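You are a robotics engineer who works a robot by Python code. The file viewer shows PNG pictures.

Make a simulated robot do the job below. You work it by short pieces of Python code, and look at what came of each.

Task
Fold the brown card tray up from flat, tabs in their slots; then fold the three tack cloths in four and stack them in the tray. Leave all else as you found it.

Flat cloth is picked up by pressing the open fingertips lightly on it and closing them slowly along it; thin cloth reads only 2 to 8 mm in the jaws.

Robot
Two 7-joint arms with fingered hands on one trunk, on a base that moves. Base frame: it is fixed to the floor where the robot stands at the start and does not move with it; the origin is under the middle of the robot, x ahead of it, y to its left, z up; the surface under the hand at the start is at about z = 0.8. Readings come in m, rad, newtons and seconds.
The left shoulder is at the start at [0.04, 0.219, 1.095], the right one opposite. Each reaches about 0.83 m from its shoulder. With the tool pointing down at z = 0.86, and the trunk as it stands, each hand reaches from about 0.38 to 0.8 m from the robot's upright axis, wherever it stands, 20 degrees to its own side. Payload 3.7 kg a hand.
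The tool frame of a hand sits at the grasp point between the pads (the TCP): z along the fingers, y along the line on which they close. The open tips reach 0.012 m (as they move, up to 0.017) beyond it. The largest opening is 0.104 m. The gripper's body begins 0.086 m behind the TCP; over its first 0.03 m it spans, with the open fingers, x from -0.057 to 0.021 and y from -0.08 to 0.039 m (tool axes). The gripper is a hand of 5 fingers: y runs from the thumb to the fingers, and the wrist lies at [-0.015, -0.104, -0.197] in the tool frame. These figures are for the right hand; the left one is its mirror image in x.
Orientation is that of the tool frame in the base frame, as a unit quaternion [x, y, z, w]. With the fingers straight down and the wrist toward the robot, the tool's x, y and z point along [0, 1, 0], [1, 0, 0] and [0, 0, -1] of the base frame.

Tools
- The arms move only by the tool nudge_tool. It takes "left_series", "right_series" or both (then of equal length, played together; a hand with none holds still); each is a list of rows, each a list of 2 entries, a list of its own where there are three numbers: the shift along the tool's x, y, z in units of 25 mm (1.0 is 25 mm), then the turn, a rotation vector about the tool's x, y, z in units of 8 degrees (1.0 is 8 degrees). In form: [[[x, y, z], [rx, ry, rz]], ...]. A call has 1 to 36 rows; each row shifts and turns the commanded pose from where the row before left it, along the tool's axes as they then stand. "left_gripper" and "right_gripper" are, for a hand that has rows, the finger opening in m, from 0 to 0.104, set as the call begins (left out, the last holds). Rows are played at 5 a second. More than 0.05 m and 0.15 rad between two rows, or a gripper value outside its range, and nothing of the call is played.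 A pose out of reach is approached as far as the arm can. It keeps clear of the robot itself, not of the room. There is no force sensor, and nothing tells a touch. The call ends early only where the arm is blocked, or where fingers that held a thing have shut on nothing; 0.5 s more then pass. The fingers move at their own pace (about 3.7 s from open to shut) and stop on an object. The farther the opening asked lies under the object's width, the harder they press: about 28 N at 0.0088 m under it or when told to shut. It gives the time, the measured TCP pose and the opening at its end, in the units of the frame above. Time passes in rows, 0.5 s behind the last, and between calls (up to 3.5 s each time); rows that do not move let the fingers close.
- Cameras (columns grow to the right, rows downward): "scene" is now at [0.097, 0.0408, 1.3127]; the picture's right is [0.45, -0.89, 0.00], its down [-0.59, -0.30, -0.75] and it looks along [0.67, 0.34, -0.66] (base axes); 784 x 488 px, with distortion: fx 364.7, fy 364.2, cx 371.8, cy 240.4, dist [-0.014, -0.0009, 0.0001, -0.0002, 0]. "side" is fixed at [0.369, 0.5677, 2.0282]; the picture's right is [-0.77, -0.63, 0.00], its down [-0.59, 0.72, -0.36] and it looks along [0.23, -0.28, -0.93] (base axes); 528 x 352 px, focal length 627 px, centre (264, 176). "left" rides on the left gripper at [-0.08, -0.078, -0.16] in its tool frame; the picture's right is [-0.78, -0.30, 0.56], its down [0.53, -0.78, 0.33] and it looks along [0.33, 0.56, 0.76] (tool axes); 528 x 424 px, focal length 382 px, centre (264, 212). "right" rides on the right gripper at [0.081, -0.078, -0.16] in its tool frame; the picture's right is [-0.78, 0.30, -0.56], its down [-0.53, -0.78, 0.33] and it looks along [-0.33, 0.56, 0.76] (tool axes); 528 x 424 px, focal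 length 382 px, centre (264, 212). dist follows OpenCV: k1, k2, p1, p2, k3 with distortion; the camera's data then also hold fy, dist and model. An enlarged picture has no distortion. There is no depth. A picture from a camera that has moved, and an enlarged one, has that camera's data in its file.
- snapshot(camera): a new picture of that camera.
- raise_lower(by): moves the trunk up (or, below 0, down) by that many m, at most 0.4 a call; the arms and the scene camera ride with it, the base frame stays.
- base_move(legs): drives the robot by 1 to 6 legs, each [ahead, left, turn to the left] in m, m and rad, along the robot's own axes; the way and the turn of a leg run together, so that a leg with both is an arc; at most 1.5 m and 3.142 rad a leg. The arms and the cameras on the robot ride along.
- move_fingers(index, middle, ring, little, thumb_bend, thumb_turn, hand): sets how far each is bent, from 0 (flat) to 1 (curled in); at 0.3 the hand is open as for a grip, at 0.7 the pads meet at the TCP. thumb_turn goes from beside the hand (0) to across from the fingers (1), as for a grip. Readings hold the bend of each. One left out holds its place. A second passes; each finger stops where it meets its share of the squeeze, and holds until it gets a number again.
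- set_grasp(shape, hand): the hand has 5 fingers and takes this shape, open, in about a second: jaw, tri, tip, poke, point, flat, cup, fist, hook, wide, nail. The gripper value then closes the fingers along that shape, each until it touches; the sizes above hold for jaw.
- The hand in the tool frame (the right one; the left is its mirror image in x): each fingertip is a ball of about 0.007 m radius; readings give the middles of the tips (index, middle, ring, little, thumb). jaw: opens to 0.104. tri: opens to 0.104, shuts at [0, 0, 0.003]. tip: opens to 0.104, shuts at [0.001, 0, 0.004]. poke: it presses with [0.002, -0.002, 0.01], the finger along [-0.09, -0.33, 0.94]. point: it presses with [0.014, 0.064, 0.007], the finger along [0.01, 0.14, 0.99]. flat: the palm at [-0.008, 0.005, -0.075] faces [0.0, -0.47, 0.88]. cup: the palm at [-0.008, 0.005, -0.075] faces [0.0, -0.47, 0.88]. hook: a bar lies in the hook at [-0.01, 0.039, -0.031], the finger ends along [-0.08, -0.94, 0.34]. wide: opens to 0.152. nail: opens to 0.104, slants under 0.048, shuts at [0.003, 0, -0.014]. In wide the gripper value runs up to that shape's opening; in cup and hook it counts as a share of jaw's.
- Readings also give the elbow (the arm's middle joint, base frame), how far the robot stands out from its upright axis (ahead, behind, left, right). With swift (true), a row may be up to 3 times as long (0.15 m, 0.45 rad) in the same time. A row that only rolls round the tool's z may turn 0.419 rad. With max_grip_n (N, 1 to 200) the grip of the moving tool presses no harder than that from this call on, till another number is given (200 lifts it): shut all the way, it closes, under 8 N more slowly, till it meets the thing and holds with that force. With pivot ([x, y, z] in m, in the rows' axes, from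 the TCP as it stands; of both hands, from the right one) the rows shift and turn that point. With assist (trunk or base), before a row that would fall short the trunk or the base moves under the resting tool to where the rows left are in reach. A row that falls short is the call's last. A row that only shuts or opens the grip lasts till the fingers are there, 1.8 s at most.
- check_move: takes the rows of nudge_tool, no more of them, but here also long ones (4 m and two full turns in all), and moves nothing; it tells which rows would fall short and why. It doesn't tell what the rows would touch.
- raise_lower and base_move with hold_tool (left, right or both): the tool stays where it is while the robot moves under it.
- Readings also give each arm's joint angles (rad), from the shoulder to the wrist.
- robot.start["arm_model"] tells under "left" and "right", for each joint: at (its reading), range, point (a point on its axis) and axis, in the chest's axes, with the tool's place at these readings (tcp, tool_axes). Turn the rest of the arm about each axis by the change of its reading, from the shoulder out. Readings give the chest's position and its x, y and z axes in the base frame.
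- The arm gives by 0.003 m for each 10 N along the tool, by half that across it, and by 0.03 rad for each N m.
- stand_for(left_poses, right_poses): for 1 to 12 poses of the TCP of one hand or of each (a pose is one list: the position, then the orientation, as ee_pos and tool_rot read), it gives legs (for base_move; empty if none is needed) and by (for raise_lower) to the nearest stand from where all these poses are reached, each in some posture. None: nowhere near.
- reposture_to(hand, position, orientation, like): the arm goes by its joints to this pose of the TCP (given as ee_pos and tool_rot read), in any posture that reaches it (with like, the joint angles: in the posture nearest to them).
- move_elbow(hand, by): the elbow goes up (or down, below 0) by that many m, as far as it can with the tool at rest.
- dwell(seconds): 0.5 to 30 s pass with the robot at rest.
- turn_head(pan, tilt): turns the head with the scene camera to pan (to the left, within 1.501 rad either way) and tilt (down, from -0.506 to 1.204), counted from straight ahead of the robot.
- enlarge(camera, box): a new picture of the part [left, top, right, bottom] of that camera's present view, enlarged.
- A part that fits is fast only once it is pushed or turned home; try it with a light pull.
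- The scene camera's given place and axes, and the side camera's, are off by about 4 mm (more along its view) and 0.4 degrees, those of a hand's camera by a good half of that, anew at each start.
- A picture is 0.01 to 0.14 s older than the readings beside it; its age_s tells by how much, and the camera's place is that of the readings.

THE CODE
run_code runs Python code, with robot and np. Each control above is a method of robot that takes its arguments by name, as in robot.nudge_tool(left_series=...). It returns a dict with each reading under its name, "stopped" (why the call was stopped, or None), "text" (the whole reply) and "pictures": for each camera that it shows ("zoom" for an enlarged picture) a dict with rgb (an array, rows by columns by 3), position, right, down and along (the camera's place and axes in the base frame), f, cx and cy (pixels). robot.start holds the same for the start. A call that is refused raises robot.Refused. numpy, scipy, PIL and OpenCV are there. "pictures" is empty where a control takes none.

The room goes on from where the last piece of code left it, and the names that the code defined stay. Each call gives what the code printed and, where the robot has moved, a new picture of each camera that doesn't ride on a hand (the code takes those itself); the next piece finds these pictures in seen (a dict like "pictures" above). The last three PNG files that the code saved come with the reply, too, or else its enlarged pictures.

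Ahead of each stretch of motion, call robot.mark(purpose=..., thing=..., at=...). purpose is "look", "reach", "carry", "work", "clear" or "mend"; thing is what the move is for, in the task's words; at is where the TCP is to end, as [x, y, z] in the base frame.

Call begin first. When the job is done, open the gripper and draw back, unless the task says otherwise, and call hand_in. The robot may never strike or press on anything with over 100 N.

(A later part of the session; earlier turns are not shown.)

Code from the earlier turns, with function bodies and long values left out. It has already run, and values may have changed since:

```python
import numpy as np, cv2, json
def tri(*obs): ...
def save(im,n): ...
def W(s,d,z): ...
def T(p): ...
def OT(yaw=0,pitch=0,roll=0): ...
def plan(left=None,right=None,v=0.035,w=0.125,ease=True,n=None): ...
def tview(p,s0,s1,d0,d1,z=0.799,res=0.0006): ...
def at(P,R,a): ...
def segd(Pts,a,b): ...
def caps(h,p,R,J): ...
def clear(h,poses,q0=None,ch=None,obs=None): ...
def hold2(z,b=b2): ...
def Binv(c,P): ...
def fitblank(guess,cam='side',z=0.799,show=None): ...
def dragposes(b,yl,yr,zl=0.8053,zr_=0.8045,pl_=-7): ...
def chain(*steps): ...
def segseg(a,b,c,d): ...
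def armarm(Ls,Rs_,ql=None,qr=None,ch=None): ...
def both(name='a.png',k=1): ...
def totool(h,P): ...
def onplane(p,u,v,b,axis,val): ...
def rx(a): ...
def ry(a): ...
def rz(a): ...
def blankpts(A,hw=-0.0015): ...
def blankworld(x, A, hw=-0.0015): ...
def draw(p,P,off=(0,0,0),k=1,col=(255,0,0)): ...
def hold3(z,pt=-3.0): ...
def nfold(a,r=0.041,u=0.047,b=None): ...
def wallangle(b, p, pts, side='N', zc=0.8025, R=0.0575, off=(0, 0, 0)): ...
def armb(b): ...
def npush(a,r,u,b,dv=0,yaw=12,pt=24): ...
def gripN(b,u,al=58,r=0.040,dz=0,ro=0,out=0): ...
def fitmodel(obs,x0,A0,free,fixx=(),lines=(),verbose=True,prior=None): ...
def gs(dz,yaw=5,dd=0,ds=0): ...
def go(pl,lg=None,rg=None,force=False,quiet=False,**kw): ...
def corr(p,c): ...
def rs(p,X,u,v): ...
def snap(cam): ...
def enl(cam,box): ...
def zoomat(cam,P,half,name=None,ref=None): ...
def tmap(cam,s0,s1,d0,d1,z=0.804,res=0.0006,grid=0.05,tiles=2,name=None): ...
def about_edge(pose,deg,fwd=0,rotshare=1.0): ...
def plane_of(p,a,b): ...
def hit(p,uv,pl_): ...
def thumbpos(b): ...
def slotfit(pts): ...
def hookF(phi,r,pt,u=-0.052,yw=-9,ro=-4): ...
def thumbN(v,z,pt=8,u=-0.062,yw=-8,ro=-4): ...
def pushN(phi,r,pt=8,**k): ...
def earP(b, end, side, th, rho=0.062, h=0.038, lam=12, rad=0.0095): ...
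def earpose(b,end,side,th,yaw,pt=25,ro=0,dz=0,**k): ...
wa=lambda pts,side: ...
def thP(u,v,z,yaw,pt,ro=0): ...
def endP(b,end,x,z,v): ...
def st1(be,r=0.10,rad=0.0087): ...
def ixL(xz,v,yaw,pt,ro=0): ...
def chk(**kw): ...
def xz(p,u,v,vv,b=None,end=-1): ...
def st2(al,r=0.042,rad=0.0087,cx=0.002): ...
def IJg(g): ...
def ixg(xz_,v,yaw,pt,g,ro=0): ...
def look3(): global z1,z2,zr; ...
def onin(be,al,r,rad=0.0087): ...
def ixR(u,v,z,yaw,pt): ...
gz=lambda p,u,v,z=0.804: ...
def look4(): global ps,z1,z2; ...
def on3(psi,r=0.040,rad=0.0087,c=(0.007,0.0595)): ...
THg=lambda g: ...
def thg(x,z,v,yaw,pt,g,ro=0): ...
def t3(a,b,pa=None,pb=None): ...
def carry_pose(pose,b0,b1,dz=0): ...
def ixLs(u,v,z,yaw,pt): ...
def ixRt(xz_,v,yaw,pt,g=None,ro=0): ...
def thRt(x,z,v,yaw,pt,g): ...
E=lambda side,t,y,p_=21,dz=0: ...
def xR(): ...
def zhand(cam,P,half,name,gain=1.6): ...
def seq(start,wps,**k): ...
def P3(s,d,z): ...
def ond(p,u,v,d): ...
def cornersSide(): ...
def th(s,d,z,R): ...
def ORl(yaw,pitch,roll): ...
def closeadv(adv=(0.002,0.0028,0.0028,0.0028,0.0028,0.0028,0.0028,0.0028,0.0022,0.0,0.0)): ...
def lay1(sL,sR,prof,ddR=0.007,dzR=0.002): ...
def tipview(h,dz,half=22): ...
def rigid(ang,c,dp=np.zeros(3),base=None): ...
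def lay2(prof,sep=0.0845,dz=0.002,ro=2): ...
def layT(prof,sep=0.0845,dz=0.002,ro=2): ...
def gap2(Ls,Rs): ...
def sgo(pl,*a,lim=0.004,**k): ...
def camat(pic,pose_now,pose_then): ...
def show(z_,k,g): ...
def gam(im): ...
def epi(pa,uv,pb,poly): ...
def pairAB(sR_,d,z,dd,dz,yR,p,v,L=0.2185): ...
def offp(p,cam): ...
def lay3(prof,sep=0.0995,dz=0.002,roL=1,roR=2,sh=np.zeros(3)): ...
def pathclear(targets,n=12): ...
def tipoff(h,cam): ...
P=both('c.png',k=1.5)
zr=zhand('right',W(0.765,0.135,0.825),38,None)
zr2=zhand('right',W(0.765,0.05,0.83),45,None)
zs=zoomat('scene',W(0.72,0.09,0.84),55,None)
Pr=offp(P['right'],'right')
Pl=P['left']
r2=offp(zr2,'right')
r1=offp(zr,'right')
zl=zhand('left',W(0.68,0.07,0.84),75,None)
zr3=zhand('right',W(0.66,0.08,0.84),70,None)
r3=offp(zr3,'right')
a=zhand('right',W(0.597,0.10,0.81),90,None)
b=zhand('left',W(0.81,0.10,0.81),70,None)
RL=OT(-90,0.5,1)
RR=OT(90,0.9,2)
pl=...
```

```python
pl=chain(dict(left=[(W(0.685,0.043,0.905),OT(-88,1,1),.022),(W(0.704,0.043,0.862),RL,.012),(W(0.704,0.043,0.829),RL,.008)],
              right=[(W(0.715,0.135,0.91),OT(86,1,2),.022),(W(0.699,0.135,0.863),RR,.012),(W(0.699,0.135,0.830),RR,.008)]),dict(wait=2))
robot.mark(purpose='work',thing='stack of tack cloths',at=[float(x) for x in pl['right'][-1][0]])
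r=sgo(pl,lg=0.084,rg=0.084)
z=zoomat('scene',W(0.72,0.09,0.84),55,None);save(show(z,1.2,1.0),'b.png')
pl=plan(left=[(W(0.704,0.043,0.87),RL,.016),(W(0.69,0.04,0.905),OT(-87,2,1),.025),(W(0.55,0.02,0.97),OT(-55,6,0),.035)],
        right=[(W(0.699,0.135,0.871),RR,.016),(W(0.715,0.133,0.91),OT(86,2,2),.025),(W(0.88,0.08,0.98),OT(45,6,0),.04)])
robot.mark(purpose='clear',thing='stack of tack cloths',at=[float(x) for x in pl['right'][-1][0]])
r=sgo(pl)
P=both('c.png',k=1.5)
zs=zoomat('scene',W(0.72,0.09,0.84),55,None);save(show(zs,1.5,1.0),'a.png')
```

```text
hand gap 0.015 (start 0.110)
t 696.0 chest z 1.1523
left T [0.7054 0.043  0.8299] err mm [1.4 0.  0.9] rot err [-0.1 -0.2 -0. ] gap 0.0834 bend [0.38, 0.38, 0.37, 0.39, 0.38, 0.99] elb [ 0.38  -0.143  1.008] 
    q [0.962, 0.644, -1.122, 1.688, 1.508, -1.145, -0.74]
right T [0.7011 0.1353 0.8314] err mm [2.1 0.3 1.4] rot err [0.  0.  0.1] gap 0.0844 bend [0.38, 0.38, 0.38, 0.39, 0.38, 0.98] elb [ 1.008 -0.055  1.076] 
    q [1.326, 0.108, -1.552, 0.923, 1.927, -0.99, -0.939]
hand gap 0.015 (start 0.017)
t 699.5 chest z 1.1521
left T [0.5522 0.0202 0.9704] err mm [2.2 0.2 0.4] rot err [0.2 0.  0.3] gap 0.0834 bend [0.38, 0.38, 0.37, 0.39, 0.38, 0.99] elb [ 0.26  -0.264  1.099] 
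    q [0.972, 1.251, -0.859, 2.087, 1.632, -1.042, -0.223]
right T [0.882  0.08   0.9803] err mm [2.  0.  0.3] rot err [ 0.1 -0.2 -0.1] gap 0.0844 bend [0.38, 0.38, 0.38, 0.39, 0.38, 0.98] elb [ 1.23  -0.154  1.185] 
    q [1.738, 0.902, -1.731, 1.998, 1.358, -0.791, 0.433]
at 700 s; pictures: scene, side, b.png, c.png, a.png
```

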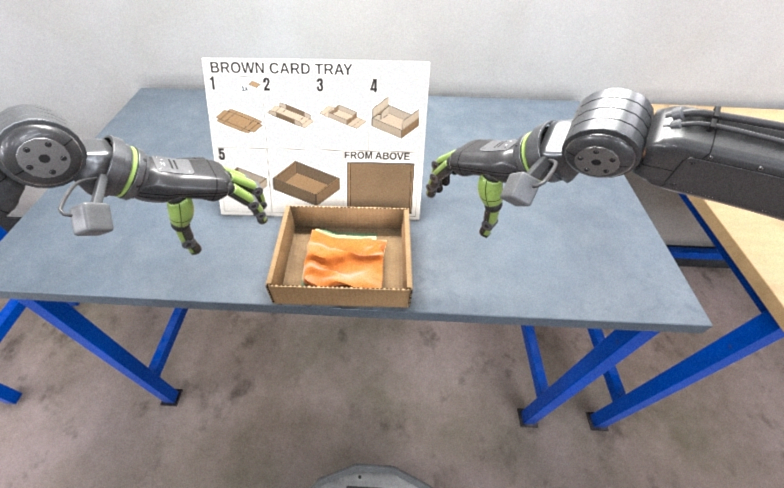

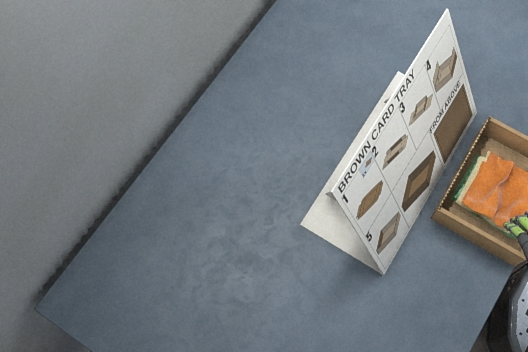

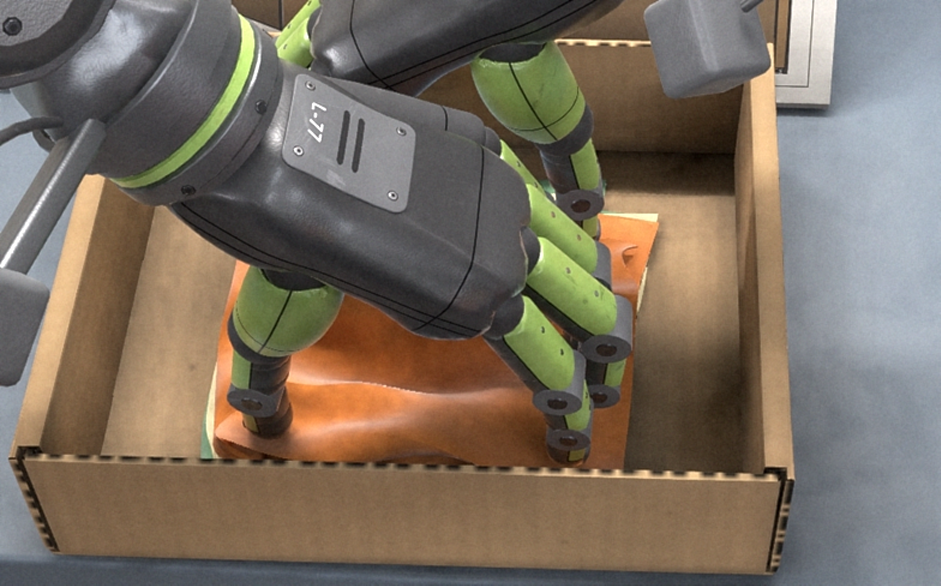

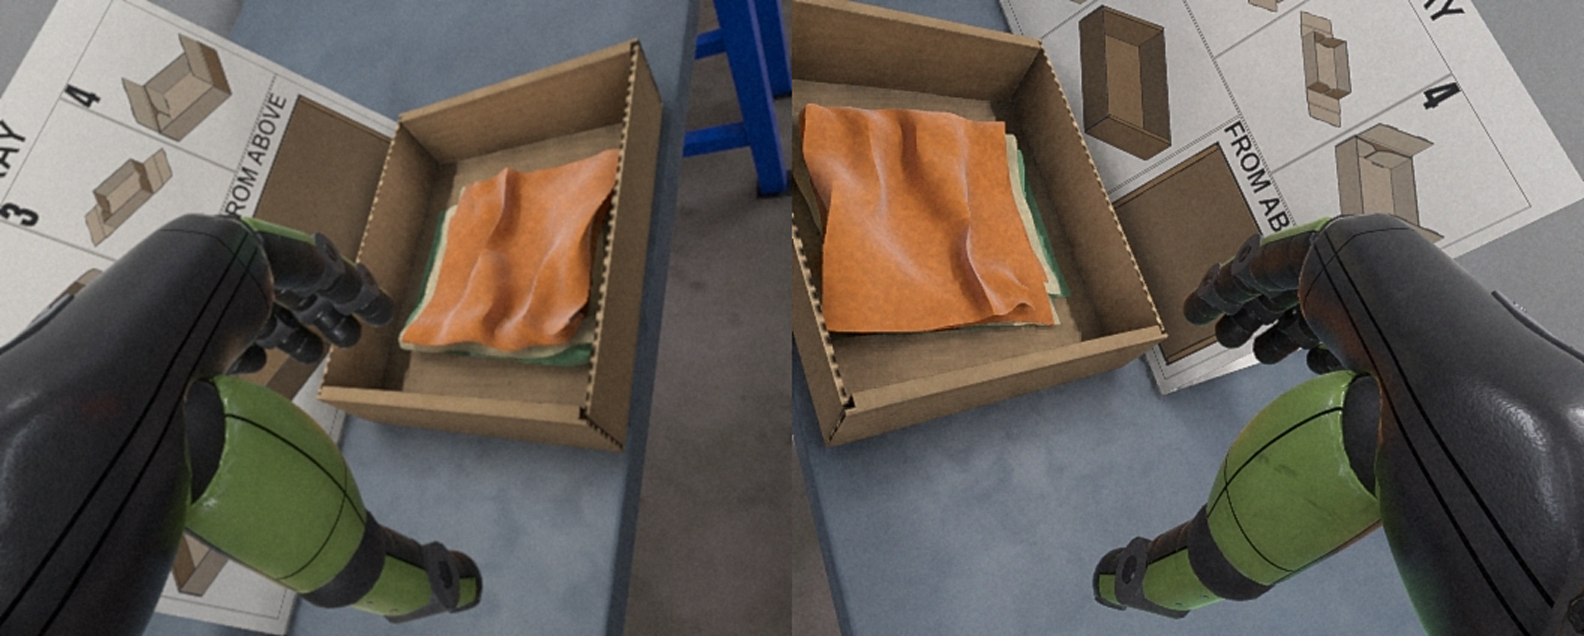

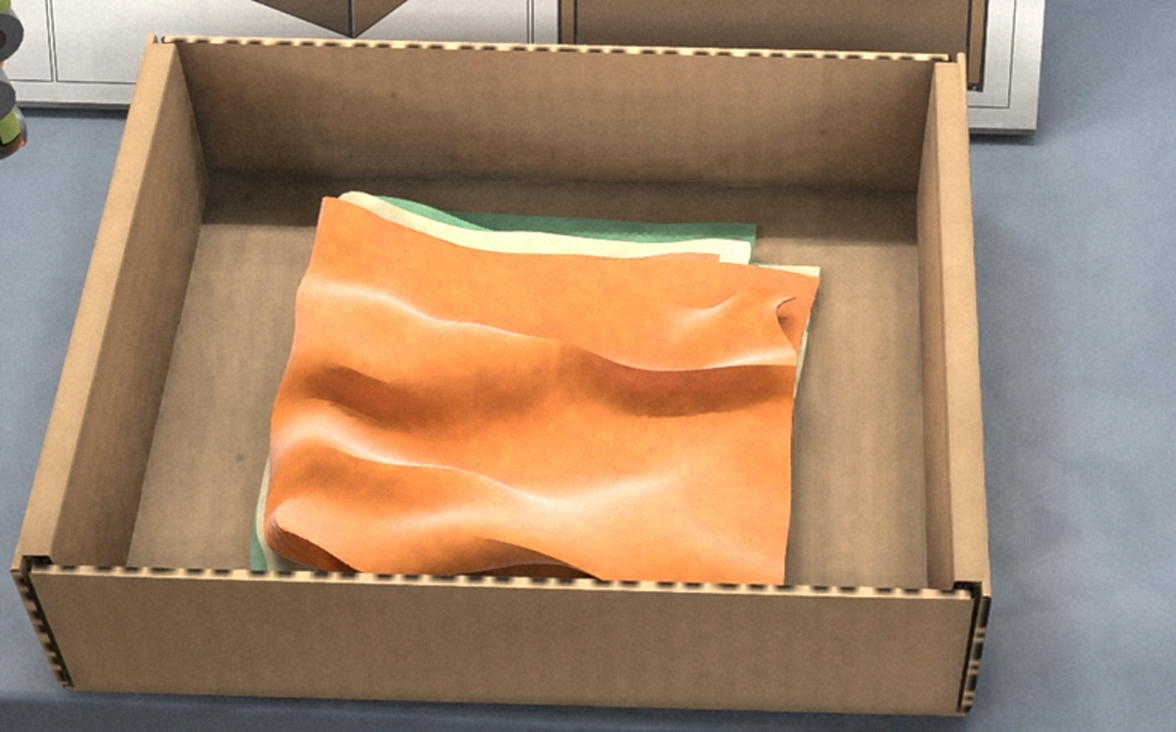

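```python
s0=robot.start['pictures']['side']['rgb'];s1=robot.snapshot(camera='side')['pictures']['side']['rgb']
d=np.clip(np.abs(s0.astype(int)-s1.astype(int))*3,0,255).astype('uint8')
save(np.hstack([s0,s1,d]),'a.png')
a=zhand('right',W(0.597,0.10,0.81),75,None);b=zhand('left',W(0.81,0.10,0.81),60,None)
save(np.hstack([show(a,1.5,1.5),show(b,1.5,1.5)]),'b.png')
tmap('side',0.55,0.88,-0.03,0.24,res=0.0004,z=0.825,name='c.png',grid=0.02)
```

```text
at 700 s; pictures: a.png, b.png, c.png
```

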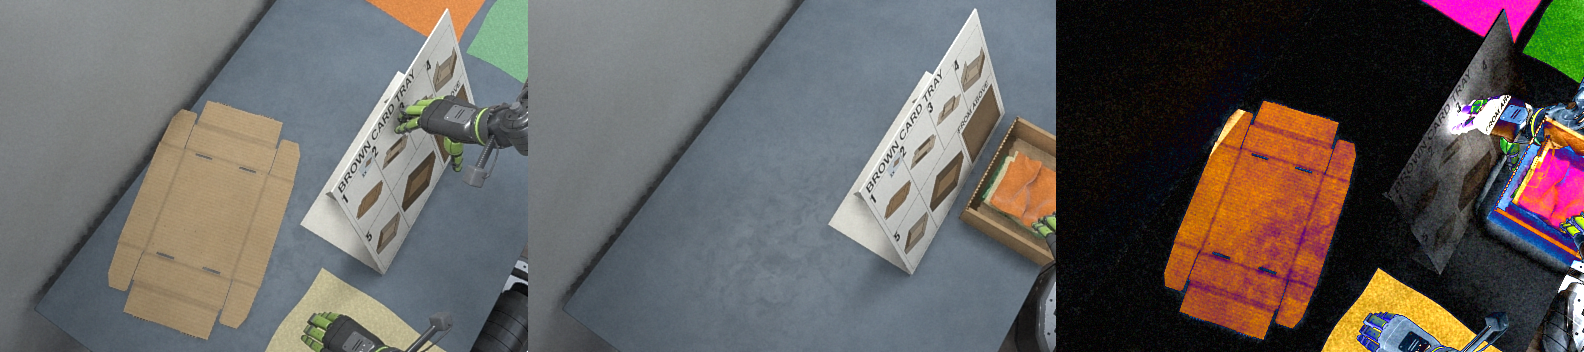

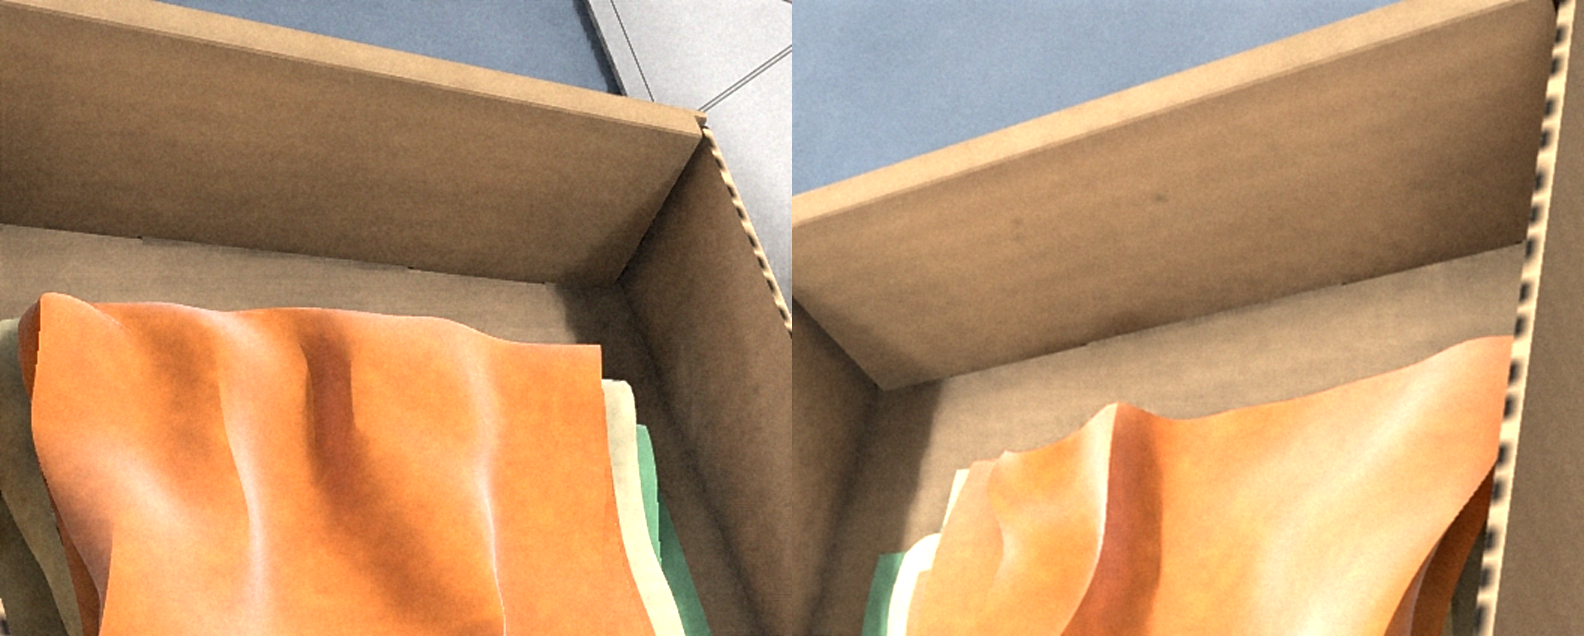

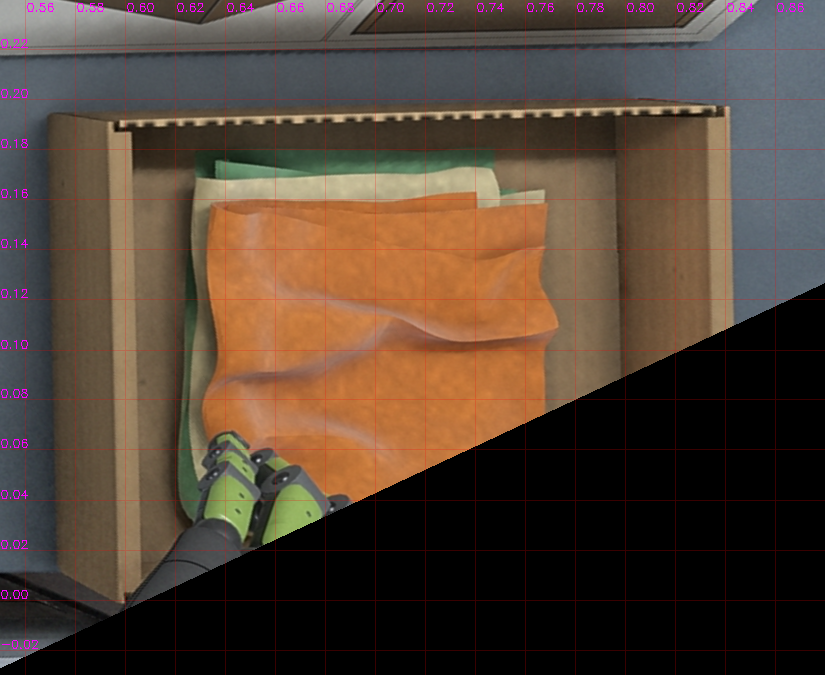

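Request:
hand_in()

```text
Handed in.
```

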